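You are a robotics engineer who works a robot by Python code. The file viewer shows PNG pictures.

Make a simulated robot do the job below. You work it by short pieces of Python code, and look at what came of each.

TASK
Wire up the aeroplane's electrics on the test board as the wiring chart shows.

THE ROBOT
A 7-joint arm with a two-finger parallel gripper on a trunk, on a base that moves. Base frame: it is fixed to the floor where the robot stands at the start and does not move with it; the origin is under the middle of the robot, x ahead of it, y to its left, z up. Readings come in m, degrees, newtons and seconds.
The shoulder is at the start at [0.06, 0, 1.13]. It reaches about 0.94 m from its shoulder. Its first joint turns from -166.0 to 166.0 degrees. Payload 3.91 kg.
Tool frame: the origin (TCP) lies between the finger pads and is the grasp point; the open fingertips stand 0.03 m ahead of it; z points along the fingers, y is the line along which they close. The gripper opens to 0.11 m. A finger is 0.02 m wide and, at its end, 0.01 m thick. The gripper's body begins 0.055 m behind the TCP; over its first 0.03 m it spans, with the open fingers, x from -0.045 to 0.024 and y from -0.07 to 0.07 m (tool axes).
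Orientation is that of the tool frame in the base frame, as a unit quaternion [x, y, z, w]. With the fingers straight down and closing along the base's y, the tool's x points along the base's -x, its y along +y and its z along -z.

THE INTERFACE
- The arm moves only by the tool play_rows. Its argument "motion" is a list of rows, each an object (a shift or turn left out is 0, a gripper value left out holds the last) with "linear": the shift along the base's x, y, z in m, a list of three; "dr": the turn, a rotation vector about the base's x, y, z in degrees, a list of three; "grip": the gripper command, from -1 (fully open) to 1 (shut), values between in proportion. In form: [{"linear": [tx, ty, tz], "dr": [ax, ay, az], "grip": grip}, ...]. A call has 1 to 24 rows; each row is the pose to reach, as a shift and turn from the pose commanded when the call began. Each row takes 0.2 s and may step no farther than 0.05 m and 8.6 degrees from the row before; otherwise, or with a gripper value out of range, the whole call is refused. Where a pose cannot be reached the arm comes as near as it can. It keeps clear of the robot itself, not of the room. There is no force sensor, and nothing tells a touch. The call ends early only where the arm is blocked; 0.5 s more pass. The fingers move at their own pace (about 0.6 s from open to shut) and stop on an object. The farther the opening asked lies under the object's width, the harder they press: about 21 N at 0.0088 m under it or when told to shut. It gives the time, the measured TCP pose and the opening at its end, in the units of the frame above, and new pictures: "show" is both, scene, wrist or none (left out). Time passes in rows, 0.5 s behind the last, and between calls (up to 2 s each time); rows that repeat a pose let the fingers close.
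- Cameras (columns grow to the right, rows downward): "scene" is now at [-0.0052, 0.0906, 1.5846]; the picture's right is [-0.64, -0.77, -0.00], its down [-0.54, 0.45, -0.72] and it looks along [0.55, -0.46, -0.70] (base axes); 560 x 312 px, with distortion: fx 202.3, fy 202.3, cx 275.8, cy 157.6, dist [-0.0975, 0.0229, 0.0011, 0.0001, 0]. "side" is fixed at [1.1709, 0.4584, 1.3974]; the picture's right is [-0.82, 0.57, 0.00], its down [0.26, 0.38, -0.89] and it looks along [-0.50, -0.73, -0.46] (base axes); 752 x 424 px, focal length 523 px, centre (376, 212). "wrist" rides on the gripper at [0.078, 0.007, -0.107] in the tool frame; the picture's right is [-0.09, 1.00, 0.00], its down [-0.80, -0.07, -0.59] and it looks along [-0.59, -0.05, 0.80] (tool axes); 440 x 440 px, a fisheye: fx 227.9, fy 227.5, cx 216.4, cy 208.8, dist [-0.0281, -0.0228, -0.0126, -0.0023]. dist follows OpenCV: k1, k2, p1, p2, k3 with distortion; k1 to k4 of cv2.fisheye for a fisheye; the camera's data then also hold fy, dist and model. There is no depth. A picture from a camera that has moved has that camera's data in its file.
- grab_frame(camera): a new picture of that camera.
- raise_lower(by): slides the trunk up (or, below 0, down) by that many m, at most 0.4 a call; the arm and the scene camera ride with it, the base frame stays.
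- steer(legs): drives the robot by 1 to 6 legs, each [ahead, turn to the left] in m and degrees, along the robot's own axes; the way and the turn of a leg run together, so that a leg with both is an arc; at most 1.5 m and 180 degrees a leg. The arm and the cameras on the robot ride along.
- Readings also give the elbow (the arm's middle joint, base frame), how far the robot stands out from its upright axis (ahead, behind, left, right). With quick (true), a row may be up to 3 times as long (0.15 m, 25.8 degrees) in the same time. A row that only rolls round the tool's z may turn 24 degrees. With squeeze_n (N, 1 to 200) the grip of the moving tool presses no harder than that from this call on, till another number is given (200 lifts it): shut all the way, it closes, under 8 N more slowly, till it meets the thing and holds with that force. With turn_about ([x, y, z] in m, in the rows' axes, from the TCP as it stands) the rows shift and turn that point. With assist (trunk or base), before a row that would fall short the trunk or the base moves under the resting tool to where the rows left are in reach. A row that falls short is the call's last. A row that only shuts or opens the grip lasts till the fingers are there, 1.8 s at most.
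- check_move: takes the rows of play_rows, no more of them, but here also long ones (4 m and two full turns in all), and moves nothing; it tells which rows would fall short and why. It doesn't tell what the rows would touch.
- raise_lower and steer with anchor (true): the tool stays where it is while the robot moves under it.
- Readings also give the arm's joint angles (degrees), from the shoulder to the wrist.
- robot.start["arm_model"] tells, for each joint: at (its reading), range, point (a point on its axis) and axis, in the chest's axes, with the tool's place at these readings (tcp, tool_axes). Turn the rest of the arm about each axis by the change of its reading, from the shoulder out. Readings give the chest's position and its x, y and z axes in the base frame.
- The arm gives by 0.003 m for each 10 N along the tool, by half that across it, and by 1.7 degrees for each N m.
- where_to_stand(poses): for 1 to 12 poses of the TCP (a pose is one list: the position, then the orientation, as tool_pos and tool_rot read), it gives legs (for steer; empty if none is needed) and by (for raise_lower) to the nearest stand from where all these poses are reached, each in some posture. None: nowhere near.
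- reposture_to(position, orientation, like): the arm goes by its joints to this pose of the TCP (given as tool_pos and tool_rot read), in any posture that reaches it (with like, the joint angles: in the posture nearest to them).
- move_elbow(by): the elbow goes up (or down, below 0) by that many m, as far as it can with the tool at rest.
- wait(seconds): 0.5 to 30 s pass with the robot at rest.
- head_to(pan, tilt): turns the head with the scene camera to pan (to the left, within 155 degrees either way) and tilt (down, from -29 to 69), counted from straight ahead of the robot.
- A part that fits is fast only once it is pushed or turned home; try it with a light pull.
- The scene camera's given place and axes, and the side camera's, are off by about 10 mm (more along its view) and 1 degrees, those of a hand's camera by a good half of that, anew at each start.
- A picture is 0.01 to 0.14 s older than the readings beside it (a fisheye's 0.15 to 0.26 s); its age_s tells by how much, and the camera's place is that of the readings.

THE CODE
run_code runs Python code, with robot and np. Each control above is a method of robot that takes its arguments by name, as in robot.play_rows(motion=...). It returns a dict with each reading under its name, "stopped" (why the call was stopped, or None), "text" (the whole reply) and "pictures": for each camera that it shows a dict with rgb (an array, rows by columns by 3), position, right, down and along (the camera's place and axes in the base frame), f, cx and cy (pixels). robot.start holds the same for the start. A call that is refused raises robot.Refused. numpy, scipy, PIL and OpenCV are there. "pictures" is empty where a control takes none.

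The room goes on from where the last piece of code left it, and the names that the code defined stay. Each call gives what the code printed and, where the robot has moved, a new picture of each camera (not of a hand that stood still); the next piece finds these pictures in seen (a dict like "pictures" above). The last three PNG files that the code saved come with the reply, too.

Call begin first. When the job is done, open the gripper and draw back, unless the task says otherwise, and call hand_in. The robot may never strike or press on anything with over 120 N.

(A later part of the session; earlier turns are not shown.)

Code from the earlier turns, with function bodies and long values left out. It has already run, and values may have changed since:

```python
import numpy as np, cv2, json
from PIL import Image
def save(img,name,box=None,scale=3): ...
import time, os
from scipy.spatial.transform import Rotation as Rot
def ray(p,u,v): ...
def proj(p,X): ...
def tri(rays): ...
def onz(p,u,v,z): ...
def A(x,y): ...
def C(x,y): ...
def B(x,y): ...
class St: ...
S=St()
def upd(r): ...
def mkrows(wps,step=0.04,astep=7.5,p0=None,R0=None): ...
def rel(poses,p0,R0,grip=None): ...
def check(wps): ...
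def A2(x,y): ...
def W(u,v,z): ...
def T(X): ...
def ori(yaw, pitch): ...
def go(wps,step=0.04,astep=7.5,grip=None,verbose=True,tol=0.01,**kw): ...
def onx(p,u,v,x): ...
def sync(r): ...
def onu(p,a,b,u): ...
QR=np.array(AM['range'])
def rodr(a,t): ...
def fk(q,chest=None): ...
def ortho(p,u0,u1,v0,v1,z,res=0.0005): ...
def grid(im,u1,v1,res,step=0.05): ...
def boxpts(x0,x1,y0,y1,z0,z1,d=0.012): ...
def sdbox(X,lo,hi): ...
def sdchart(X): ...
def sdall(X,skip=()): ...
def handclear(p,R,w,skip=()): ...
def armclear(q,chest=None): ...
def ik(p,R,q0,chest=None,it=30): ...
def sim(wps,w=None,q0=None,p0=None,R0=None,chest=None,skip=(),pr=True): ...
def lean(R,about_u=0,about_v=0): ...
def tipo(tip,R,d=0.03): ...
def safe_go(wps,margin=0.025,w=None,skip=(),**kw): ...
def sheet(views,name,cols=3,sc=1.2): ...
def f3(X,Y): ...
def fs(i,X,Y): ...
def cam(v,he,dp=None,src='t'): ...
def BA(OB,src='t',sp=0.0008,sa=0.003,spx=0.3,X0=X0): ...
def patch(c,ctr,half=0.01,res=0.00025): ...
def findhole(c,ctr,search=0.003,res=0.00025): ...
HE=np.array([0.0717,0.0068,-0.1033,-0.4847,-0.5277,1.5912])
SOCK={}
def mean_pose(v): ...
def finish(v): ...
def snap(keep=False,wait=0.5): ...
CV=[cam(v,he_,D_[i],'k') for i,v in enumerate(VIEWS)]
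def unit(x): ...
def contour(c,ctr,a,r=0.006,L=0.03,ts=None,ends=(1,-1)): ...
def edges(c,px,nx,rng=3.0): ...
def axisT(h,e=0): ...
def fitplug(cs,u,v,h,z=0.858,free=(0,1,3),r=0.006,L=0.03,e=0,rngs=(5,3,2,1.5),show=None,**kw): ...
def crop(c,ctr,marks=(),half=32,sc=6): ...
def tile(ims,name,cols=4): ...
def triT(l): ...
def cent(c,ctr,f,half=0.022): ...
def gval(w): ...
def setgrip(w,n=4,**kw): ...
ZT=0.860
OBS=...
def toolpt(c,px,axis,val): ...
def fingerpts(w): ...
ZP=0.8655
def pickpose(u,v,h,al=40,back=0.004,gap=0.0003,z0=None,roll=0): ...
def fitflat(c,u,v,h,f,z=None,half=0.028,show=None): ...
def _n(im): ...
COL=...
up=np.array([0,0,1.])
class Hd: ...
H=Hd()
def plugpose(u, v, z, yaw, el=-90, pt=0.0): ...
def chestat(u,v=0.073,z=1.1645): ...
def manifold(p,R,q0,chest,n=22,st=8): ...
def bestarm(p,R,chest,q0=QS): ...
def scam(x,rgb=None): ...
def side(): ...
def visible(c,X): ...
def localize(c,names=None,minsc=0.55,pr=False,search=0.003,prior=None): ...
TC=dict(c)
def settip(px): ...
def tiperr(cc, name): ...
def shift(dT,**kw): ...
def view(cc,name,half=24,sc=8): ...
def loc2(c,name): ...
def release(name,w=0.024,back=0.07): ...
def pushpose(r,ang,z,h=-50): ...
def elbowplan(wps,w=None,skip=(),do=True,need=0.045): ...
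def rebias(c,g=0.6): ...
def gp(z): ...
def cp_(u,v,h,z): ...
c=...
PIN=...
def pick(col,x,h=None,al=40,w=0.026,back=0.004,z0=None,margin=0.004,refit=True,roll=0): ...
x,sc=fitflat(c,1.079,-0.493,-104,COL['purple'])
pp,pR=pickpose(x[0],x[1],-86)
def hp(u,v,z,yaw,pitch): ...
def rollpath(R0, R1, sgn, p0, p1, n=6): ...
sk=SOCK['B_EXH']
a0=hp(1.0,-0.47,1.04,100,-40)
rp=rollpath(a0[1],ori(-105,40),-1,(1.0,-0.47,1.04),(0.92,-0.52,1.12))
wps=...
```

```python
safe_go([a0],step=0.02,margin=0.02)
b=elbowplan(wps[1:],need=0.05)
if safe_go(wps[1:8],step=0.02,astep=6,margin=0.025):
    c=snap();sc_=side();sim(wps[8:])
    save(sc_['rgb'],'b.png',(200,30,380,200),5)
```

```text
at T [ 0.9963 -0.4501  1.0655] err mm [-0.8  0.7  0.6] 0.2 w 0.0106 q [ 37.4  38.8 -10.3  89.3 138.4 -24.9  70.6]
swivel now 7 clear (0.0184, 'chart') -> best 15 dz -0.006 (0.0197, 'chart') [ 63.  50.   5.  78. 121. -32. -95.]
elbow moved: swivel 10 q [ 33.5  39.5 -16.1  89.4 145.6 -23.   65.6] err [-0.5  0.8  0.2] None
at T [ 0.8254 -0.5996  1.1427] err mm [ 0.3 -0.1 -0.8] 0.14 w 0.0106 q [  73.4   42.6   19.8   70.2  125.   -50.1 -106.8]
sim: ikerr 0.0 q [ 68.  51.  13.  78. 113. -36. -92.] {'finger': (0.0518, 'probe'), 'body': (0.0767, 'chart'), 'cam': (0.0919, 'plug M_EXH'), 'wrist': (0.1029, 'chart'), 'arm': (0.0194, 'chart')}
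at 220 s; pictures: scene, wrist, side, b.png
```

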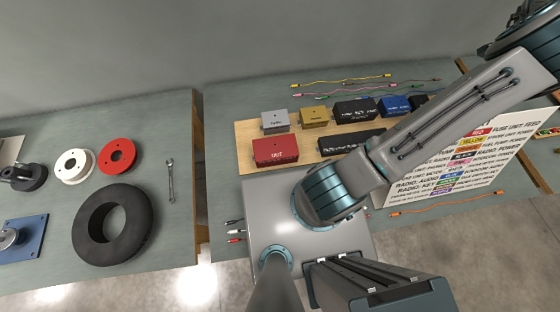

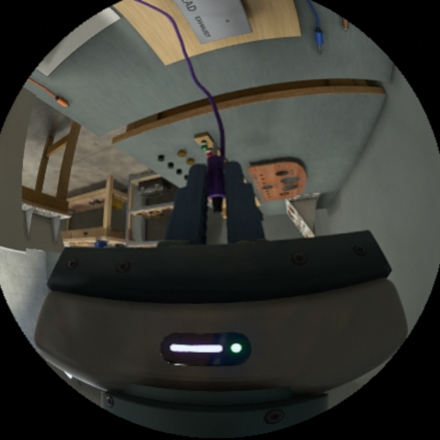

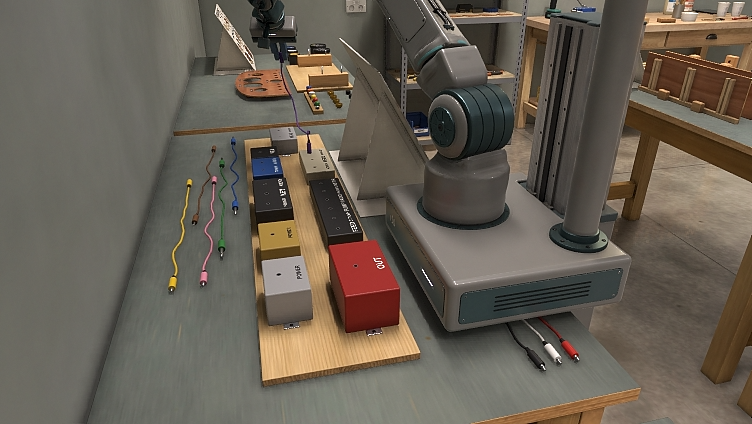

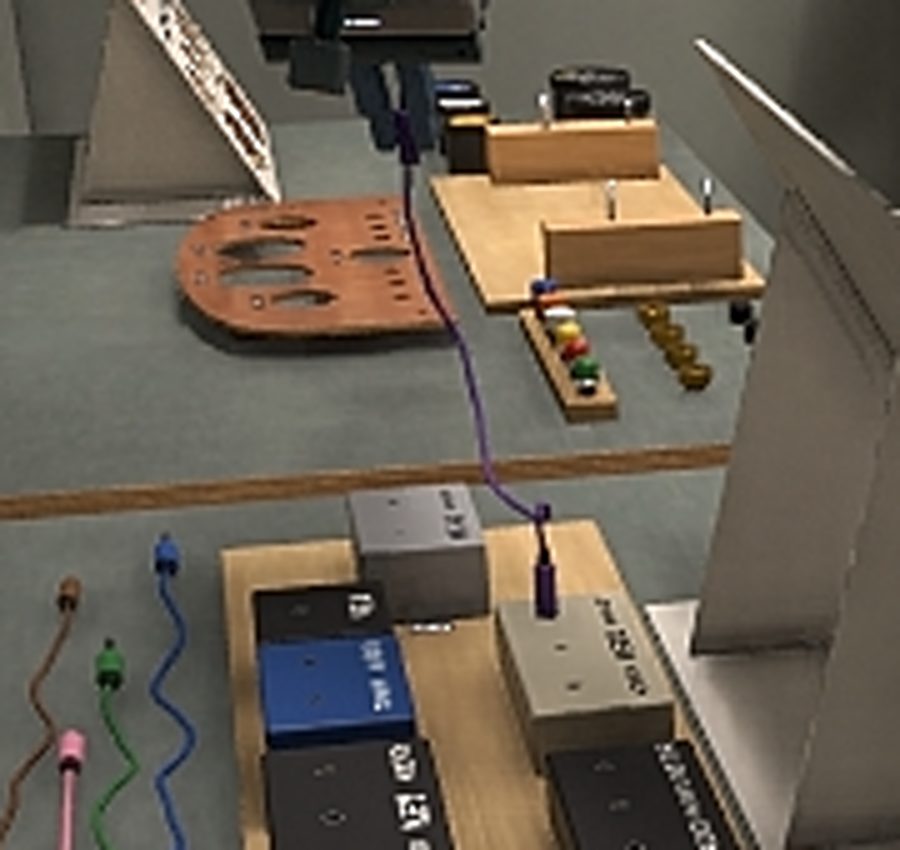

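```python
def swivel(q):
    pts=fk(q)[2];ax=unit(pts[5]-pts[1]);upv=unit(up-(up@ax)*ax);lf=np.cross(upv,ax);ev=pts[3]-pts[1];return np.degrees(np.arctan2(ev@lf,ev@upv))
def chain(n=16,st=10):
    ch=(np.array(S.r['chest position']),np.array(S.r['chest axes']).T);q,e=ik(S.cp,S.cR,S.q,ch);out={0:q}
    for sg in(1,-1):
        qq=q.copy();prev=None
        for i in range(n):
            a,b,pts,ax=fk(qq,ch);J=np.vstack([np.cross(ax,a-pts).T,0.3*ax.T]);nv=np.linalg.svd(J)[2][-1]
            if prev is None: nv=nv*sg*np.sign(swivel(qq+nv)-swivel(qq))
            else: nv=nv*np.sign(nv@prev)
            prev=nv;q2=qq+st*nv
            if (q2<QR[:,0]+1).any() or (q2>QR[:,1]-1).any():break
            qq,e=ik(S.cp,S.cR,q2,ch,it=6)
            if e>1e-3 or armclear(qq)[0]<0.015:break
            out[sg*(i+1)]=qq
    return out
def swing(wps,w=None,skip=(),need=0.05,do=True,pr=False):
    e0,q0,w0=sim(wps,w=w,skip=skip,pr=False)
    if w0['arm'][0]>=need and e0<0.002: print('elbow ok',w0['arm'],np.round(q0));return True
    C_=chain();res=[]
    for k in sorted(C_):
        if k%2 and k not in(max(C_),min(C_)): continue
        e,qe,wst=sim(wps,w=w,q0=C_[k].copy(),skip=skip,pr=False);lim=np.minimum(qe-QR[:,0],QR[:,1]-qe).min()
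        res.append((min(wst['arm'][0],need+0.015)-20*e-2e-4*abs(k)-0.002*max(0,8-lim),k,wst['arm'],qe))
        if pr: print(k,round(swivel(C_[k])),round(e,4),wst['arm'],np.round(qe))
    b=max(res,key=lambda r:r[0]);k=b[1];print('swivel',round(swivel(S.q)),w0['arm'],'->',round(swivel(C_[k])),b[2],np.round(b[3]))
    if do and k:
        ks=list(range(0,k,2*int(np.sign(k))))[1:]+[k];p_,R_=S.cp.copy(),S.cR
        for j in ks:
            r=upd(robot.reposture_to(position=[float(a) for a in p_],orientation=[float(a) for a in R_.as_quat()],like=[float(a) for a in C_[j]]))
            if r['stopped'] or np.abs(S.q-C_[j]).max()>15: print('!!',r['stopped'],S.q,C_[j]);break
        print('now swivel',round(swivel(S.q)),S.q,np.round(T(S.p-S.cp)*1000,1))
    return b
fin=wps[8:]+[plugpose(sk[0],sk[1],sk[2]-0.005,-100,pt=0.014)]
b=swing(fin,pr=True)
```

```text
-11 -82 0.0 (-0.0702, 'chart') [ 97.  87.  82.  78.  55. -78. -93.]
-10 -75 0.0 (-0.0653, 'chart') [ 97.  82.  76.  78.  60. -74. -91.]
-8 -61 0.0 (-0.0512, 'chart') [ 94.  74.  64.  78.  69. -66. -86.]
-6 -47 0.0 (-0.0265, 'chart') [ 89.  67.  52.  78.  78. -57. -83.]
-4 -35 0.0 (0.0, 'chart') [ 83.  62.  38.  78.  87. -49. -82.]
-2 -24 0.0 (0.0026, 'chart') [ 75.  58.  24.  78.  98. -40. -83.]
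0 -14 0.0 (0.0026, 'chart') [ 67.  55.  10.  78. 109. -33. -86.]
2 -4 0.0 (0.0057, 'chart') [ 58.  55.  -4.  78. 124. -26. -92.]
4 5 0.0 (0.0094, 'chart') [  52.   56.  -15.   78.  140.  -22. -102.]
6 13 0.0 (0.0127, 'chart') [  47.   57.  -24.   78.  156.  -19. -114.]
swivel -14 (0.0026, 'chart') -> 13 (0.0127, 'chart') [  47.   57.  -24.   78.  156.  -19. -114.]
now swivel 6 [  56.8   41.6   -9.4   70.2  149.6  -42.  -118.9] [ 1.4 -0.4 -1.3]
at 223 s; pictures: scene, wrist, side
```

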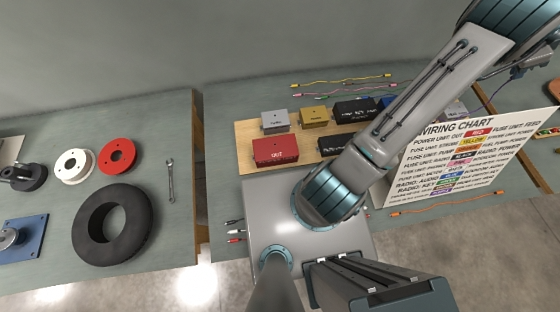

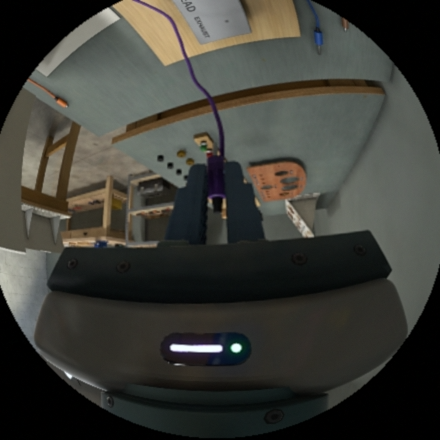

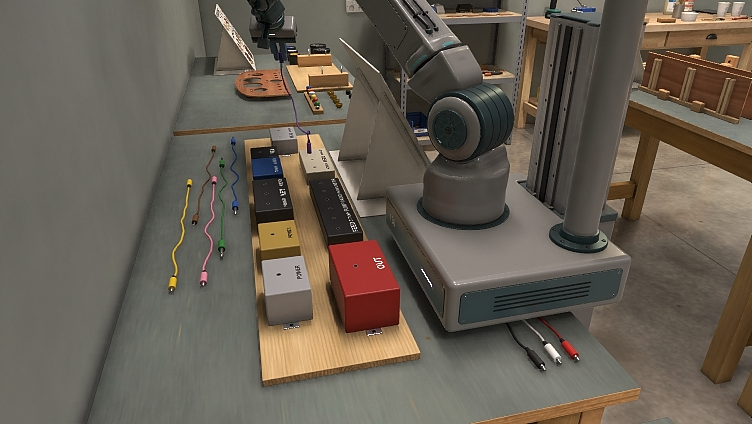

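```python
def repo(q):
    a,b,_,_=fk(q);R_=Rot.from_matrix(b)
    r=upd(robot.reposture_to(position=[float(x) for x in a],orientation=[float(x) for x in R_.as_quat()],like=[float(x) for x in q]))
    S.cp,S.cR=a,R_
    if r['stopped'] or np.abs(S.q-q).max()>10: print('!! repo',r['stopped'],S.q,np.round(q));return False
    return True
def unflip(dq5=None,do=True):
    # tilt about the TCP until joint 6 is nearly straight, then counter-turn joints 5 and 7
    q=S.q.copy();R_=S.cR;sg=np.sign(q[5])
    for i in range(12):
        ax=fk(q)[3][5];R_=Rot.from_rotvec(ax*np.radians(np.clip(0.6*(sg*4-q[5]),-10,10)))*R_;q,e=ik(S.cp,R_,q)
    wp=[(S.cp.copy(),R_)];print('straight at',np.round(q),sim(wp,pr=False)[2])
    if not do: return
    if not safe_go(wp,astep=5,margin=0.02): return
    q=S.q.copy();d=-180*np.sign(q[4]) if dq5 is None else dq5
    q2=q.copy();q2[4]+=d;q2[6]-=d;q2[5]=-q[5]
    if abs(q2[6])>170: print('joint 7 limit',q2);return
    print(repo(q2),S.q)
unflip()
back=[plugpose(0.82,-0.62,1.12,-105)]
sim(back+fin)
```

```text
straight at [  55.   35.  -16.   89.  143.   -4. -112.] {'finger': (0.1139, 'chart'), 'body': (0.0739, 'chart'), 'cam': (0.1198, 'chart'), 'wrist': (0.0732, 'chart'), 'arm': (0.0628, 'chart')}
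at T [ 0.8247 -0.6012  1.1436] err mm [-0.4 -1.7  0.1] 0.09 w 0.0106 q [  57.    34.8  -14.    89.5  134.    -4.6 -103.6]
Traceback (most recent call last):
  File "code52", line 20, in <module>
    unflip()
    ~~~~~~^^
  File "code52", line 19, in unflip
    print(repo(q2),S.q)
          ~~~~^^^^
  File "code52", line 4, in repo
    r=upd(robot.reposture_to(position=[float(x) for x in a],orientation=[float(x) for x in R_.as_quat()],like=[float(x) for x in q]))
          ~~~~~~~~~~~~~~~~~~^^^^^^^^^^^^^^^^^^^^^^^^^^^^^^^^^^^^^^^^^^^^^^^^^^^^^^^^^^^^^^^^^^^^^^^^^^^^^^^^^^^^^^^^^^^^^^^^^^^^^^^^
Refused: it found no way there; nothing moved
at 225 s; pictures: scene, wrist, side
```

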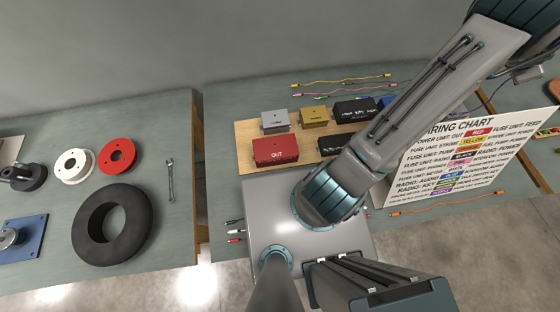

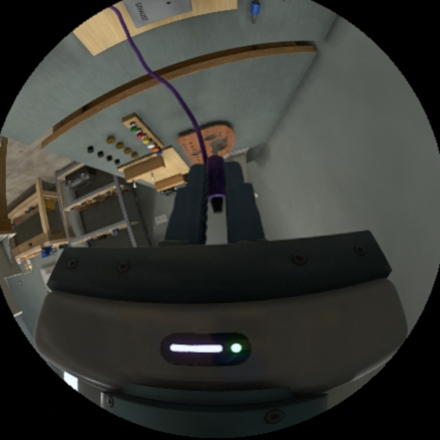

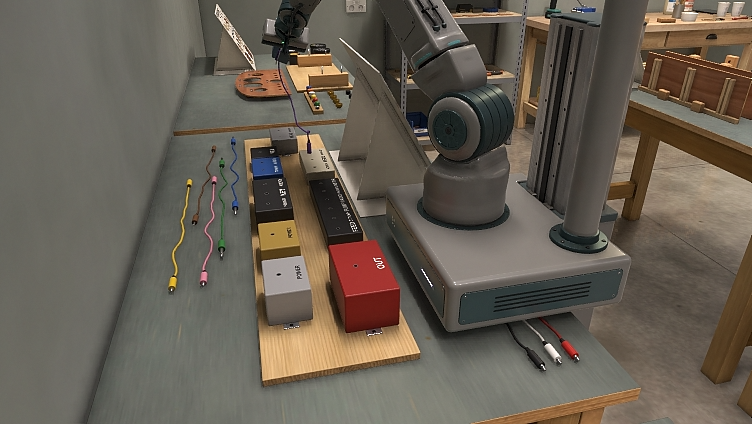

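```python
q0=S.q.copy()
for k in range(1,5):
    q2=q0.copy();q2[4]-=45*k;q2[6]+=45*k;q2[5]=q0[5]*(1 if k<3 else -1)
    try: print(k,repo(q2),S.q,T(S.p))
    except robot.Refused as ex: print(k,'refused',ex);break
sim(back+fin)
```

```text
1 True [ 56.3  35.1 -14.8  89.3  91.2  -4.3 -60.4] [ 0.8262 -0.6073  1.1544]
2 True [ 57.8  34.7 -12.7  89.5  47.6  -5.1 -17.8] [ 0.8338 -0.6114  1.1624]
3 True [ 56.8  34.9 -14.2  89.7   2.2   4.2  28.4] [ 0.8339 -0.5921  1.138 ]
4 True [ 57.5  34.6 -13.5  89.5 -42.9   4.6  72.9] [ 0.8231 -0.5993  1.1464]
Traceback (most recent call last):
  File "code53", line 7, in <module>
    sim(back+fin)
        ^^^^
NameError: name 'back' is not defined
at 231 s; pictures: scene, wrist, side
```

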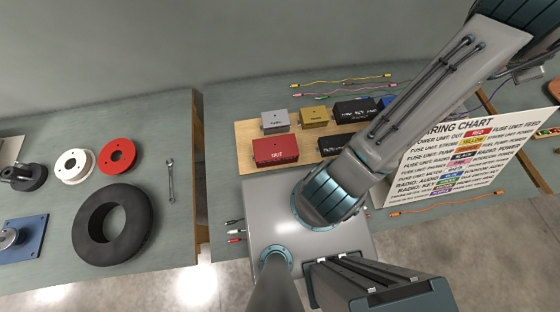

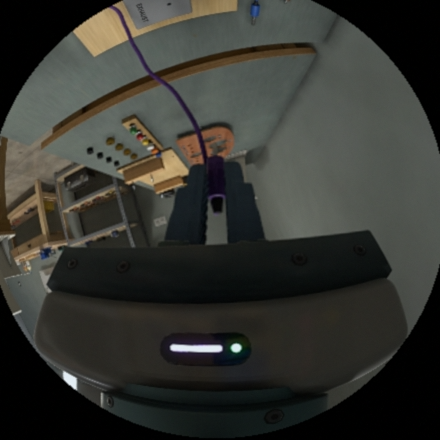

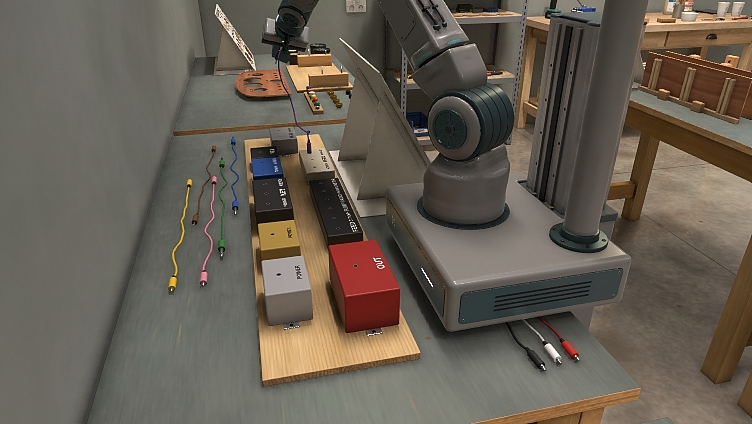

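```python
def unflip(dq5=None):
    q=S.q.copy();R_=S.cR;sg=np.sign(q[5])
    for i in range(12):
        ax=fk(q)[3][5];R_=Rot.from_rotvec(ax*np.radians(np.clip(0.6*(sg*4-q[5]),-10,10)))*R_;q,e=ik(S.cp,R_,q)
    if not safe_go([(S.cp.copy(),R_)],astep=5,margin=0.02): return
    q0=S.q.copy();d=-180*np.sign(q0[4]) if dq5 is None else dq5
    if abs(q0[6]-d)>170: print('joint 7 limit');return
    for k in range(1,5):
        q2=q0.copy();q2[4]+=d*k/4;q2[6]-=d*k/4;q2[5]=q0[5]*(1 if k<3 else -1)
        if not repo(q2): return
    print(S.q)
safe_go([plugpose(0.82,-0.62,1.12,-105)],astep=5)
fin=[plugpose(0.81,-0.62,1.02,-108),plugpose(sk[0],sk[1],sk[2]+0.03,-108,pt=0.028),plugpose(sk[0],sk[1],sk[2]-0.005,-108,pt=0.014)]
b=swing(fin)
if safe_go(fin[:2],step=0.015):
    c=snap();sc_=side();cc=localize(c,pr=True,search=0.005);print(tiperr(cc,'B_EXH'));sim(fin[2:])
    tile([crop(cc,np.array([214,135]),[proj(cc,W(*sk)),proj(TC,H.tip)],half=48,sc=8)],'a.png')
    save(sc_['rgb'],'b.png',(220,70,360,190),5)
```

```text
at T [ 0.8245 -0.6003  1.1445] err mm [-0.6 -0.8  1. ] 0.22 w 0.0106 q [ 61.   41.2  -2.2  70.4 -37.4  43.5  64.9]
swivel 1 (0.0029, 'chart') -> 80 (0.0439, 'chart') [ 24.  87. -82.  74.  75.  44.  15.]
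now swivel 75 [ 27.4  69.1 -86.   70.2  62.7  53.8   9.6] [-0.8 -0.2 -0.6]
at T [ 0.8501 -0.592   1.0034] err mm [-0.5 -0.2 -0.1] 0.32 w 0.0106 q [ 24.8  80.8 -80.7  73.5  68.2  44.8  15.8]
loc [('B_HEAD', 0.99), ('B_EXH', 0.98)] d mm [-1.55  3.06  2.18] res px 0.59
[-0.0014  0.0021  0.0323]
sim: ikerr 0.0 q [ 25.  84. -78.  74.  71.  41.  16.] {'finger': (0.0028, 'probe'), 'body': (0.059, 'probe'), 'cam': (0.0498, 'talk'), 'wrist': (0.085, 'probe'), 'arm': (0.0498, 'chart')}
at 244 s; pictures: scene, wrist, side, a.png, b.png
```

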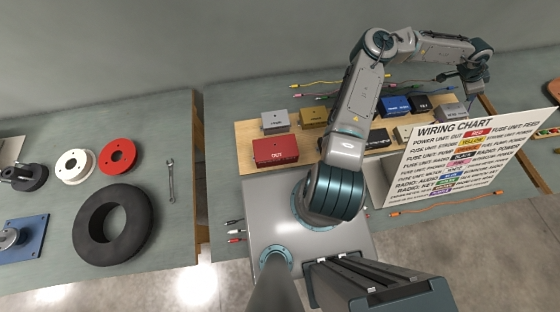

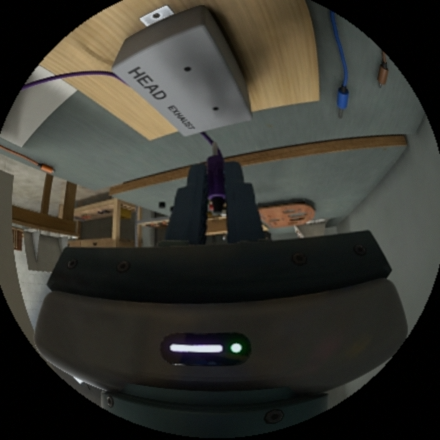

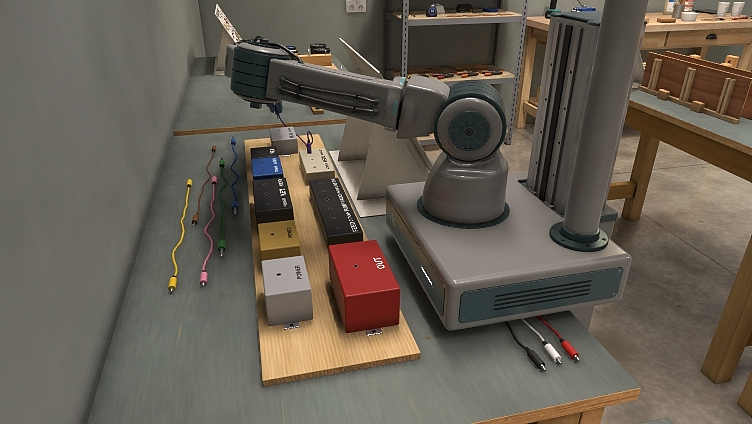

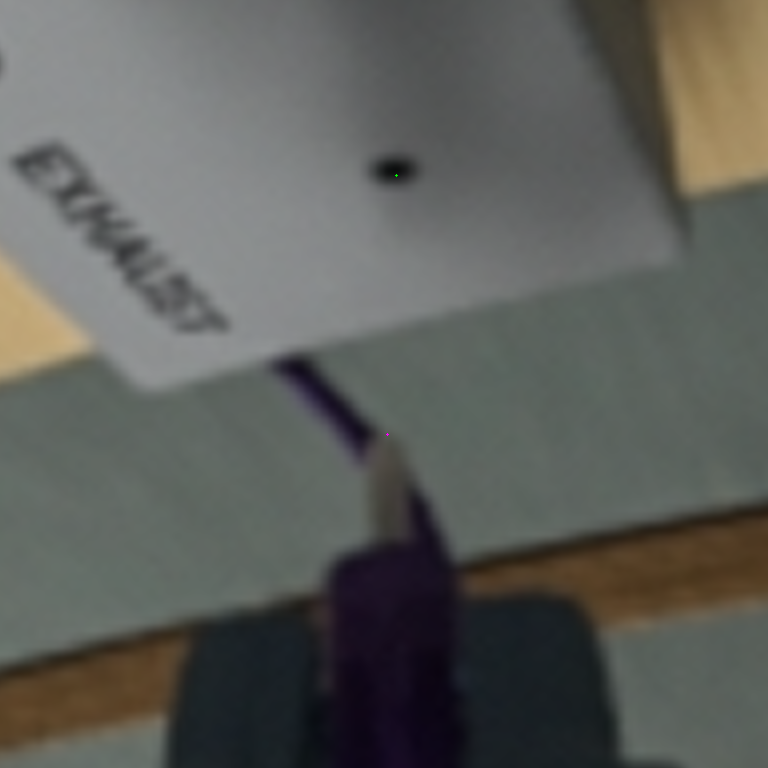

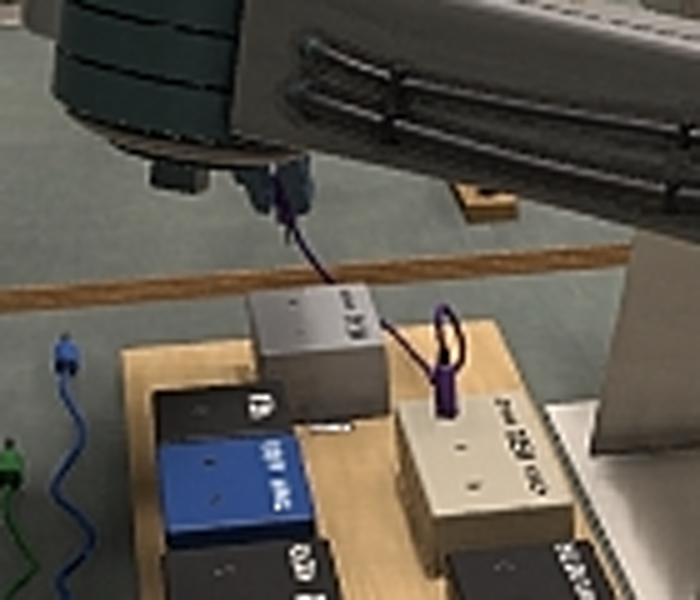

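```python
ps_={'B_HEAD':[(4,f3(860,605)),(3,f3(1300,426)),(5,fs(5,430,91))],'B_EXH':[(4,f3(937,591)),(5,fs(5,443,80))]}
for n in ps_:
    rs=[ray(c,*cc['obs'][n])]*2
    for i,px in ps_[n]:
        x0=T(onz(CV[i],*px,0.921));xx,sc=findhole(CV[i],x0)
        print(n,i,xx,sc)
        if sc>0.5 and i==4: rs.append((CV[i]['position'],unit(W(*xx)-CV[i]['position'])))
    print(n,triT(rs),T(onz(c,*cc['obs'][n],0.921)))
```

```text
B_HEAD 4 [ 0.8455 -0.5638  0.921 ] 0.9926826801192027
B_HEAD 3 [ 0.8458 -0.5603  0.921 ] 0.9324754037768127
B_HEAD 5 [ 0.8457 -0.5612  0.921 ] 0.962716689475714
B_HEAD (array([ 0.8457, -0.5663,  0.9184]), [0.0001, 0.0001, 0.0002]) [ 0.8467 -0.5645  0.921 ]
B_EXH 4 [ 0.8454 -0.6129  0.921 ] 0.9852585679715591
B_EXH 5 None 0
B_EXH (array([ 0.8456, -0.6157,  0.9185]), [0.0, 0.0, 0.0]) [ 0.8466 -0.6128  0.921 ]
at 244 s; pictures: none, as the robot has not moved
```

```python
SOCK['B_HEAD']=np.array([0.8457,-0.5672,0.9172]);SOCK['B_EXH']=np.array([0.8457,-0.6172,0.9172]);OBS['probe']=([0.80,-0.643,0.8],[0.870,-0.541,0.9175])
def align(name,hs=(0.012,0.004,0.003),names=None,search=0.004):
    ims=[];c=snap()
    for h in hs:
        cc=localize(c,names,pr=True,search=search);e=tiperr(cc,name);print('  err mm',np.round(e*1000,2),name in cc['obs'])
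        shift(-(e-[0,0,h]),step=0.008);c=snap();ims.append(view(localize(c,names,search=search),name))
    cc=localize(c,names,pr=True,search=search);e=tiperr(cc,name);print('  final err mm',np.round(e*1000,2),name in cc['obs'],'axis',T(cc['lR'].apply(H.a)))
    H.e=e;H.ref_cp=S.cp-W(*e);H.name=name;H.names=names
    c2=localize(c,[n for n in (names or SOCK) if n!=name]);H.e2=tiperr(c2,name)-e
    tile(ims,'a.png');return e
def state(ims=None):
    c=snap();cc=localize(c,[n for n in (H.names or SOCK) if n!=H.name]);e=tiperr(cc,H.name)-H.e2;cm=T(S.cp-H.ref_cp)
    print('  cmd',np.round(cm*1000,1),'true',np.round(e*1000,1),'lag %.1f'%((e[2]-cm[2])*1000),'w',S.w,'n',len(cc['obs']))
    if ims is not None: ims.append(crop(cc,np.array([215,168]),[proj(cc,W(*SOCK[H.name])),proj(TC,[H.tip,H.c-0.014*H.a])],half=40,sc=4))
    return e,cm
def pushto(zs,maxlag=0.0075,entry=True):
    ims=[]
    for zc in zs:
        cm=T(S.cp-H.ref_cp);shift([-cm[0],-cm[1],zc-cm[2]],step=0.003);e,cm=state(ims)
        if e[2]-cm[2]>maxlag or (entry and e[2]>-0.002 and e[2]-cm[2]>0.0025): print('  stop: lag');break
    tile(ims,'b.png',5);return e,cm
align('B_EXH');
```

```text
loc [('B_HEAD', 0.99), ('B_EXH', 0.98)] d mm [0.51 0.08 0.04] res px 0.12
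  err mm [-0.47  5.08 35.02] True
loc [('B_HEAD', 0.99), ('B_EXH', 0.98)] d mm [-0.46 -0.22  0.29] res px 0.07
  err mm [-0.63  0.1  12.74] True
loc [('B_HEAD', 0.98), ('B_EXH', 0.98)] d mm [ 0.17 -0.32  0.03] res px 0.07
  err mm [-0.36  0.69  4.42] True
loc [('B_HEAD', 0.98), ('B_EXH', 0.94)] d mm [ 0.29 -0.3   0.28] res px 0.07
  final err mm [-0.06 -0.22  3.  ] True axis [-0.002   0.0014 -1.    ]
at 249 s; pictures: scene, wrist, side, a.png
```

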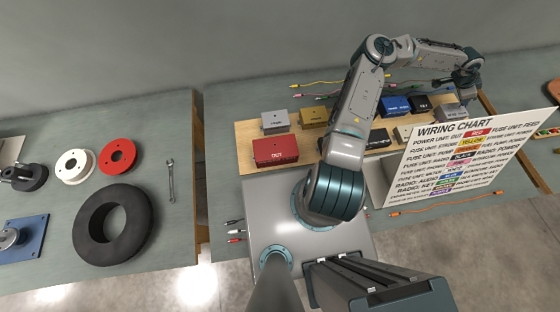

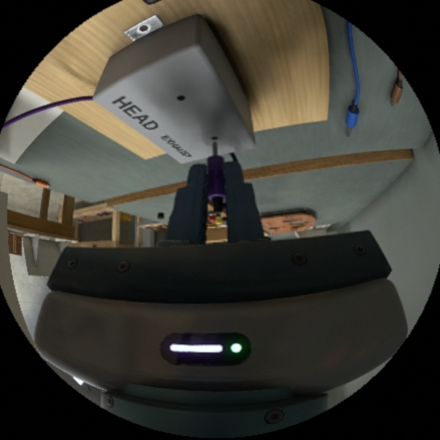

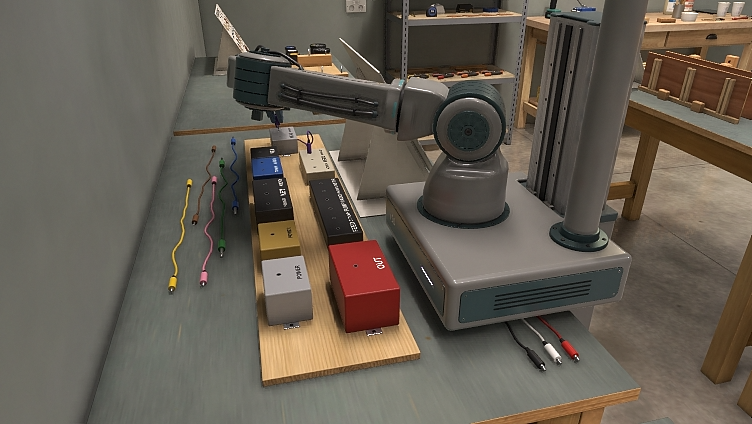

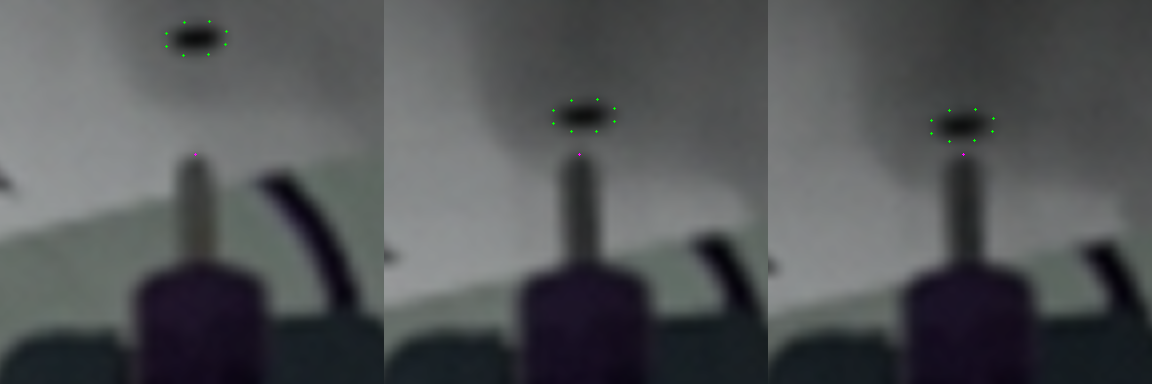

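```python
e,cm=pushto([0.0005,-0.002,-0.0045,-0.008]);
```

```text
cmd [0.  0.  0.5] true [-0.3 -0.9 -0.4] lag -0.9 w 0.0106 n 1
  cmd [ 0.  0. -2.] true [ 0.5 -0.4 -2.5] lag -0.5 w 0.0106 n 1
  cmd [ 0.   0.  -4.5] true [ 0.7 -0.1 -2.4] lag 2.1 w 0.0106 n 1
  cmd [ 0.  0. -8.] true [-0.1 -0.8 -5.9] lag 2.1 w 0.0106 n 1
at 254 s; pictures: scene, wrist, side, b.png
```

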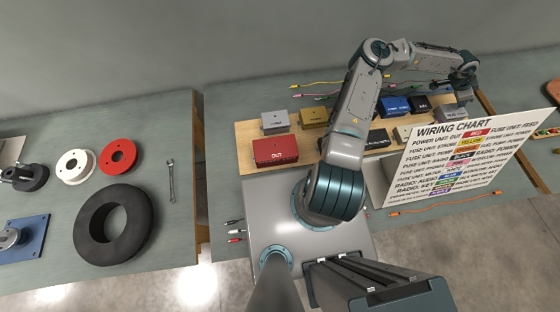

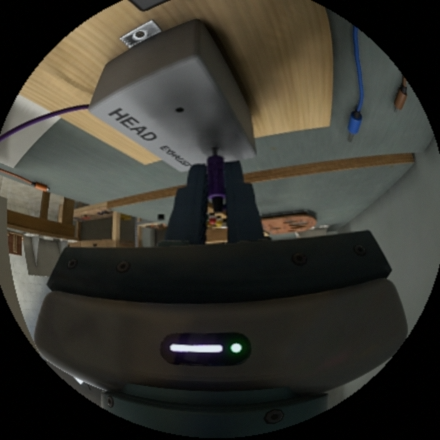

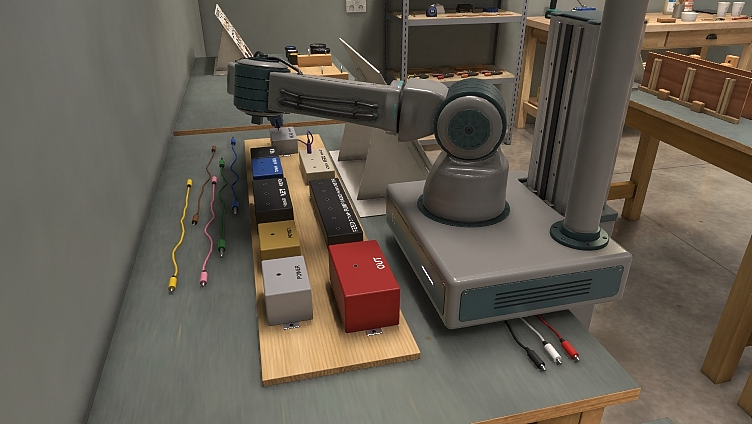

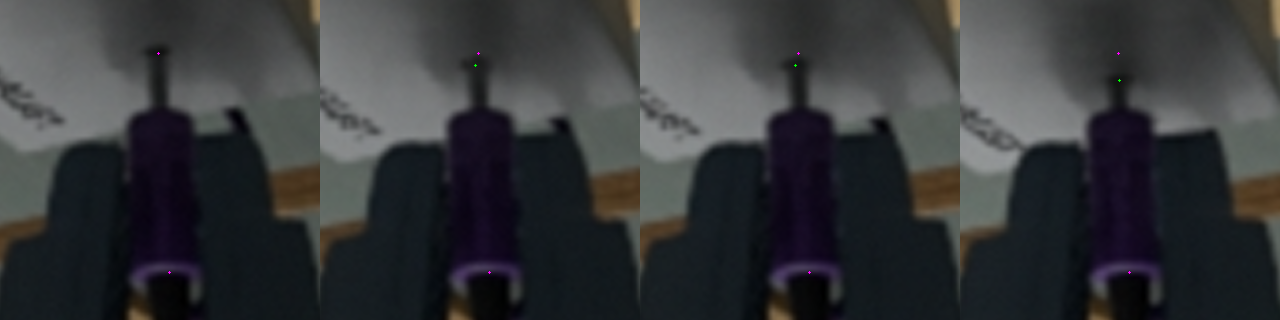

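```python
e,cm=pushto([-0.011,-0.014,-0.016,-0.0175,-0.019,-0.020],entry=False);
```

```text
cmd [  0.   0. -11.] true [ 0.2 -0.4 -8.4] lag 2.6 w 0.0106 n 1
  cmd [  0.   0. -14.] true [ 0.6  0.1 -9. ] lag 5.0 w 0.0106 n 1
  cmd [  0.   0. -16.] true [ 0.5 -0.1 -9.7] lag 6.3 w 0.0106 n 1
  cmd [  0.    0.  -17.5] true [  0.4  -0.2 -10.4] lag 7.1 w 0.0106 n 1
  cmd [  0.   0. -19.] true [  0.4  -0.3 -13.2] lag 5.8 w 0.0106 n 1
  cmd [  0.   0. -20.] true [ -0.2  -1.2 -14.6] lag 5.4 w 0.0106 n 1
at 260 s; pictures: scene, wrist, side, b.png
```

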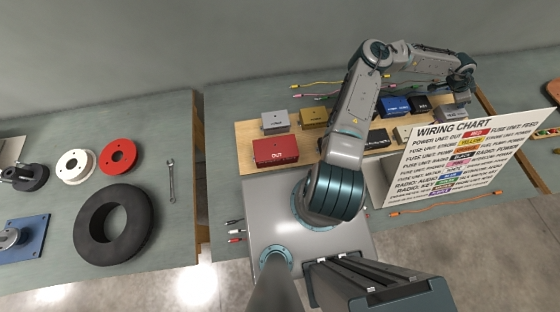

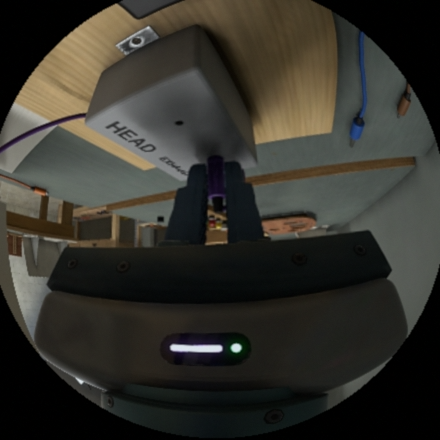

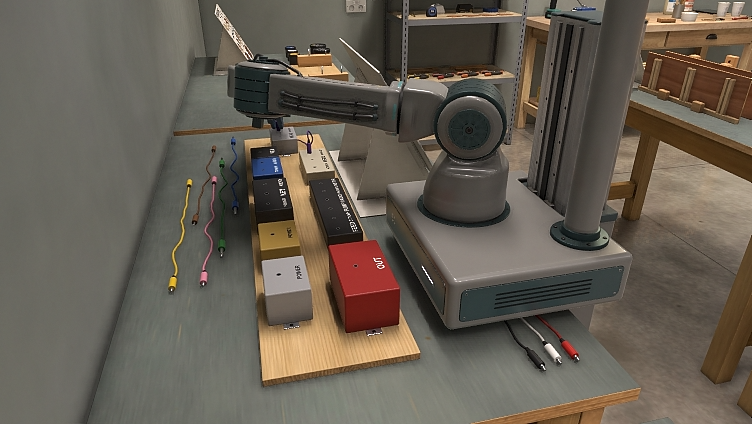

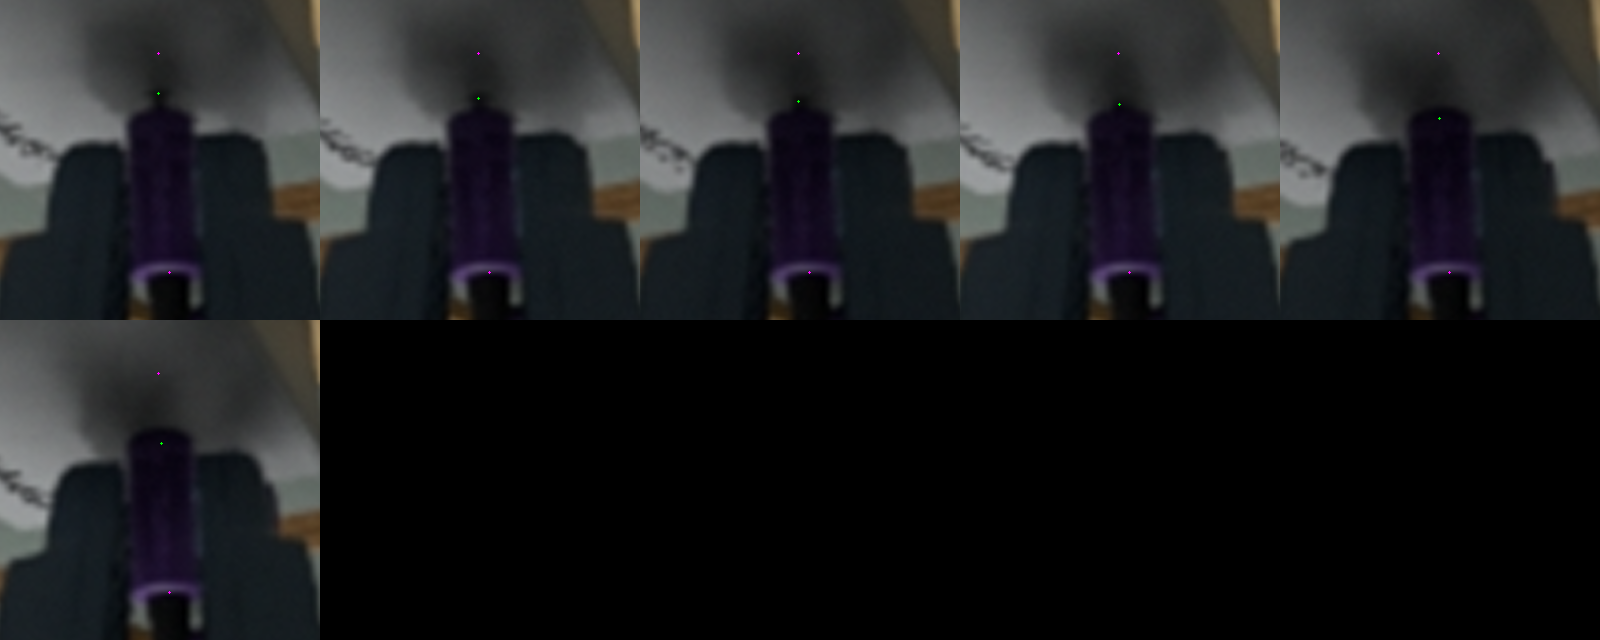

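```python
def seat(zs,zpull,zrest):
    e,cm=pushto(list(zs)+[zpull,zrest],entry=False,maxlag=0.0095);return e
e=seat([-0.0215],-0.012,-0.0145)
if e[2]<-0.0135:
    release('B_EXH');c=snap();save(c['rgb'],'a.png',(60,20,400,250),3)
os.remove('b.png')
```

```text
cmd [  0.    0.  -21.5] true [ -0.1  -1.1 -15.1] lag 6.4 w 0.0106 n 1
  cmd [  0.   0. -12.] true [ -0.   -0.8 -14.9] lag -2.9 w 0.0106 n 1
  cmd [  0.    0.  -14.5] true [  0.   -0.8 -14.9] lag -0.4 w 0.0106 n 1
at 267 s; pictures: scene, wrist, side, a.png
```

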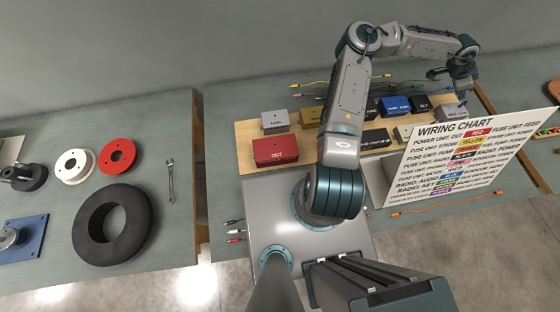

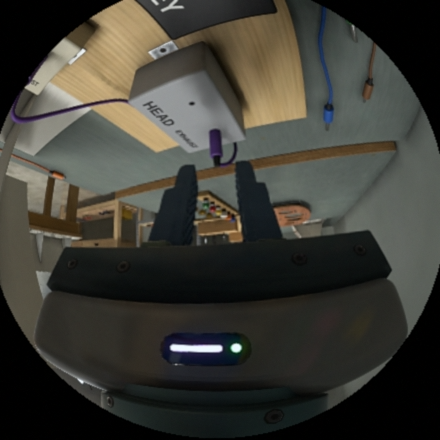

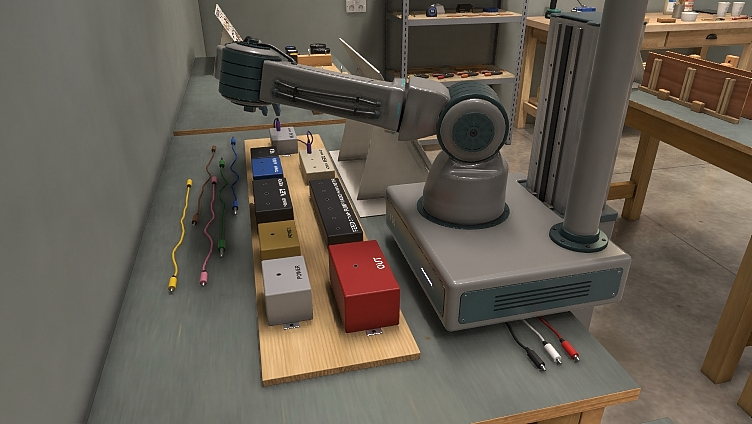

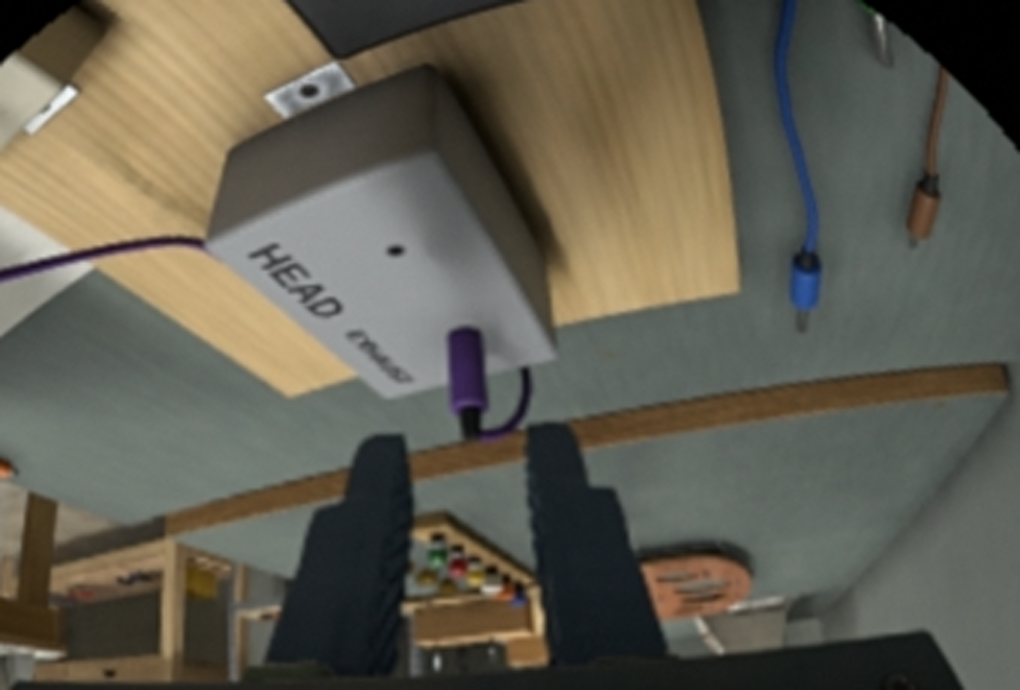

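```python
wps=[(W(0.92,-0.48,1.12),ori(-100,35)),(W(1.0,-0.25,1.08),ori(-90,0))]
safe_go(wps,step=0.03)
pp,pR=pickpose(1.062,-0.207,90);wps=[(pp+0.07*up,pR),(pp+0.022*up,pR),(pp,pR)]
b=swing(wps,w=0.024,need=0.035)
if safe_go(wps[:1],step=0.03):
    c=snap();rebias(c);sh=[];x,sc=fitflat(c,1.062,-0.207,90,COL['brown'],show=sh);print(x,sc);sim(wps[1:])
    Image.fromarray(grid(ortho(c,0.98,1.14,-0.30,-0.12,0.864,0.0004),1.14,-0.12,0.0004,0.02)).save('b.png')
```

```text
at T [ 1.0004 -0.2489  1.0798] err mm [ 0.4  1.1 -0.2] 0.26 w 0.0243 q [ -7.9  57.8 -78.7  92.4  57.5  79.1  12.1]
elbow ok (0.041, 'wall') [ 24.  82. -47.  54.  74. 109.  22.]
at T [ 1.0615 -0.2273  0.9564] err mm [-0.5  0.2 -0.8] 0.41 w 0.0243 q [ 25.8  71.7 -39.3  58.1  63.7 108.2  25.2]
[ 1.0615 -0.209  85.5   ] 0.74
sim: ikerr 0.0 q [ 27.  79. -38.  55.  66. 104.  24.] {'finger': (0.0003, 'table'), 'body': (0.0281, 'table'), 'cam': (0.071, 'wall'), 'wrist': (0.033, 'wall'), 'arm': (0.041, 'wall')}
at 273 s; pictures: scene, wrist, side, b.png
```

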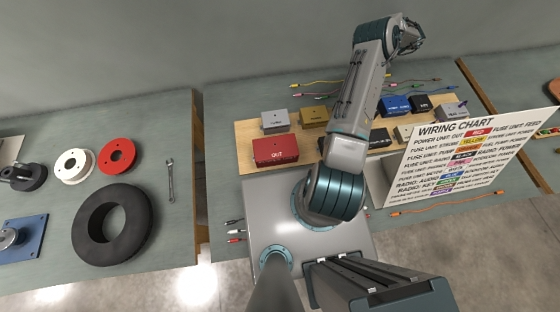

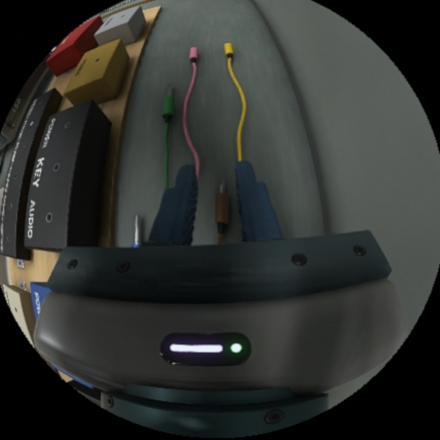

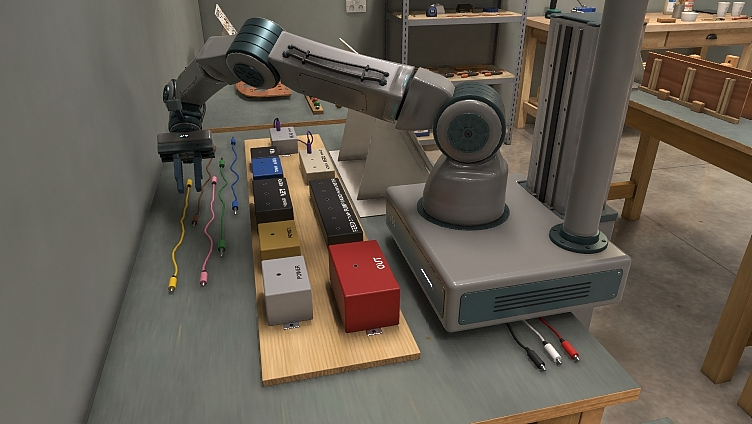

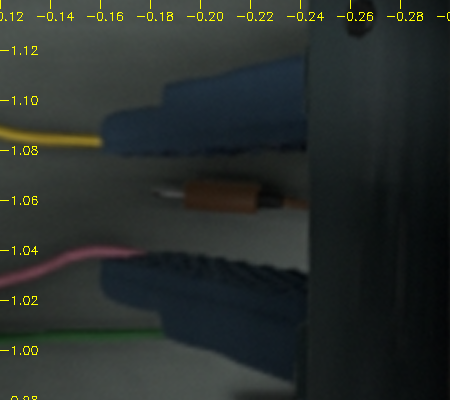

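```python
pick('brown',x,h=88,w=0.021)
```

```text
fit [ 1.062 -0.209 87.   ] 0.68
at pick: off [ 0.1 -1.2  0.4]
width 0.0106
in hand [-0.0026 -0.0004  0.0312] heading off 0.0 0.71
tip px [[214.164  142.6855]]
at 282 s; pictures: scene, wrist, side, a.png
```

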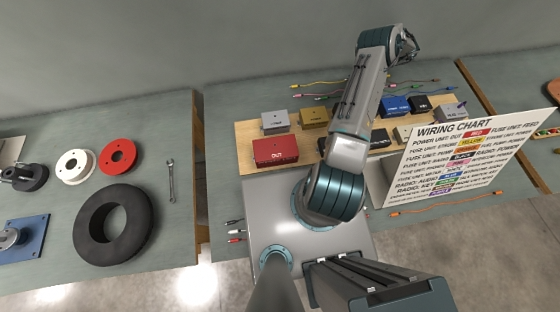

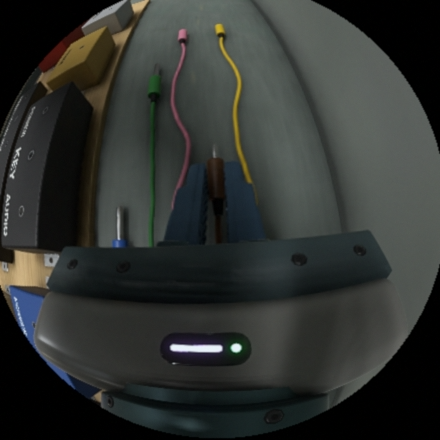

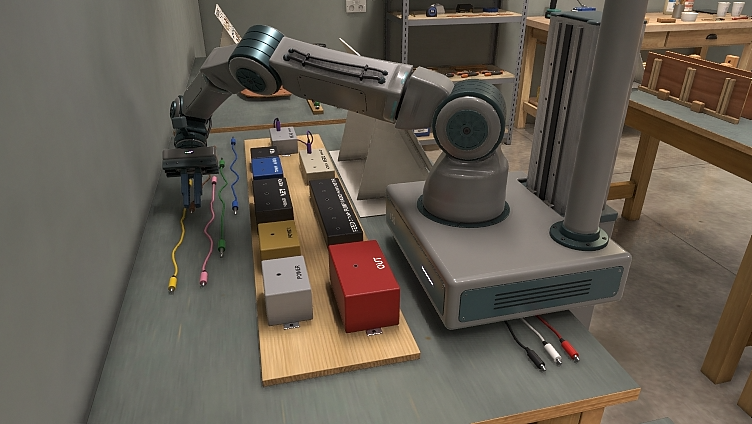

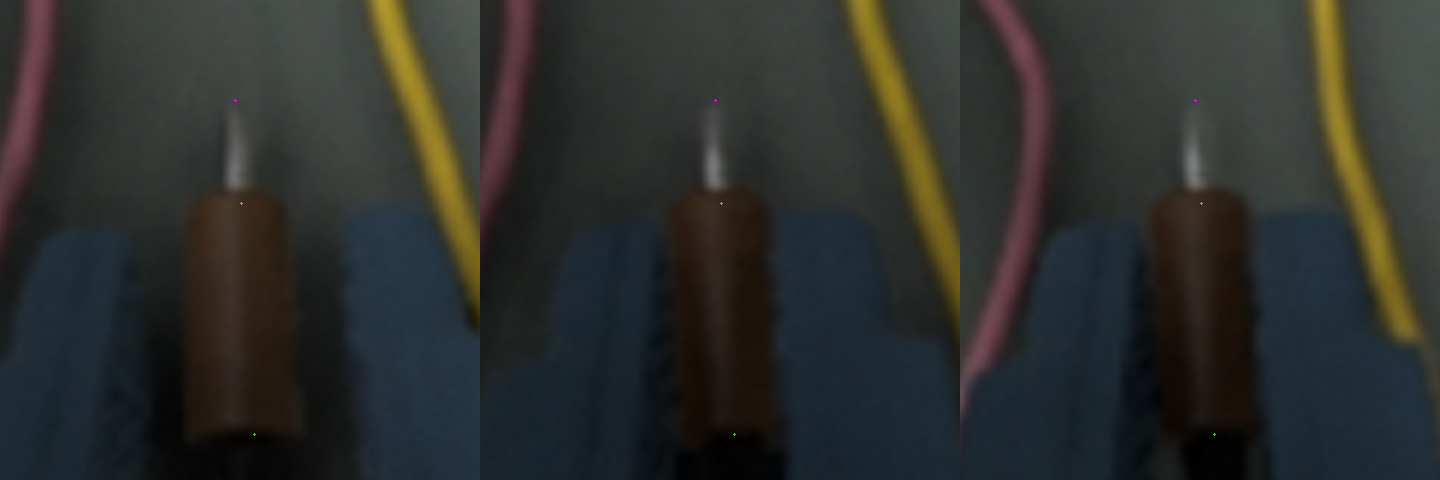

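```python
settip((214.0,143.2))
sk=SOCK['M_HEAD']
w1=[plugpose(1.08,-0.15,0.94,-90,0),plugpose(1.085,-0.05,0.95,-90,-15)]
w2=[plugpose(1.04,-0.13,1.02,-95,-50),plugpose(0.93,-0.26,1.05,-105,-85),plugpose(0.82,-0.37,1.02,-115),plugpose(sk[0],sk[1],sk[2]+0.03,-115,pt=0.028)]
fin=[plugpose(*(sk-[0,0,0.005]),-115,pt=0.014)]
sim(w1+w2+fin)
if safe_go(w1,step=0.015,margin=0.008):
    sc_=side();save(sc_['rgb'],'b.png',(150,110,290,230),5);sim(w2+fin)
```

```text
tip [0.0151 0.0003 0.0524] along 0.0275752854137961
sim: ikerr 0.0 q [  6.  58. -56. 120.  45.   9.  32.] {'finger': (0.0016, 'meter'), 'body': (0.0214, 'wall'), 'cam': (0.0183, 'radio'), 'wrist': (0.0104, 'wall'), 'arm': (0.0184, 'wall')}
at T [ 1.0841 -0.0655  0.9753] err mm [-0.5  0.2 -1.8] 0.25 w 0.0106 q [  1.9  53.6 -39.   88.6  59.6  82.3  28. ]
sim: ikerr 0.0 q [  6.  57. -56. 120.  41.   9.  35.] {'finger': (0.0016, 'meter'), 'body': (0.0287, 'wall'), 'cam': (0.0183, 'radio'), 'wrist': (0.0186, 'wall'), 'arm': (0.0266, 'wall')}
at 286 s; pictures: scene, wrist, side, b.png
```

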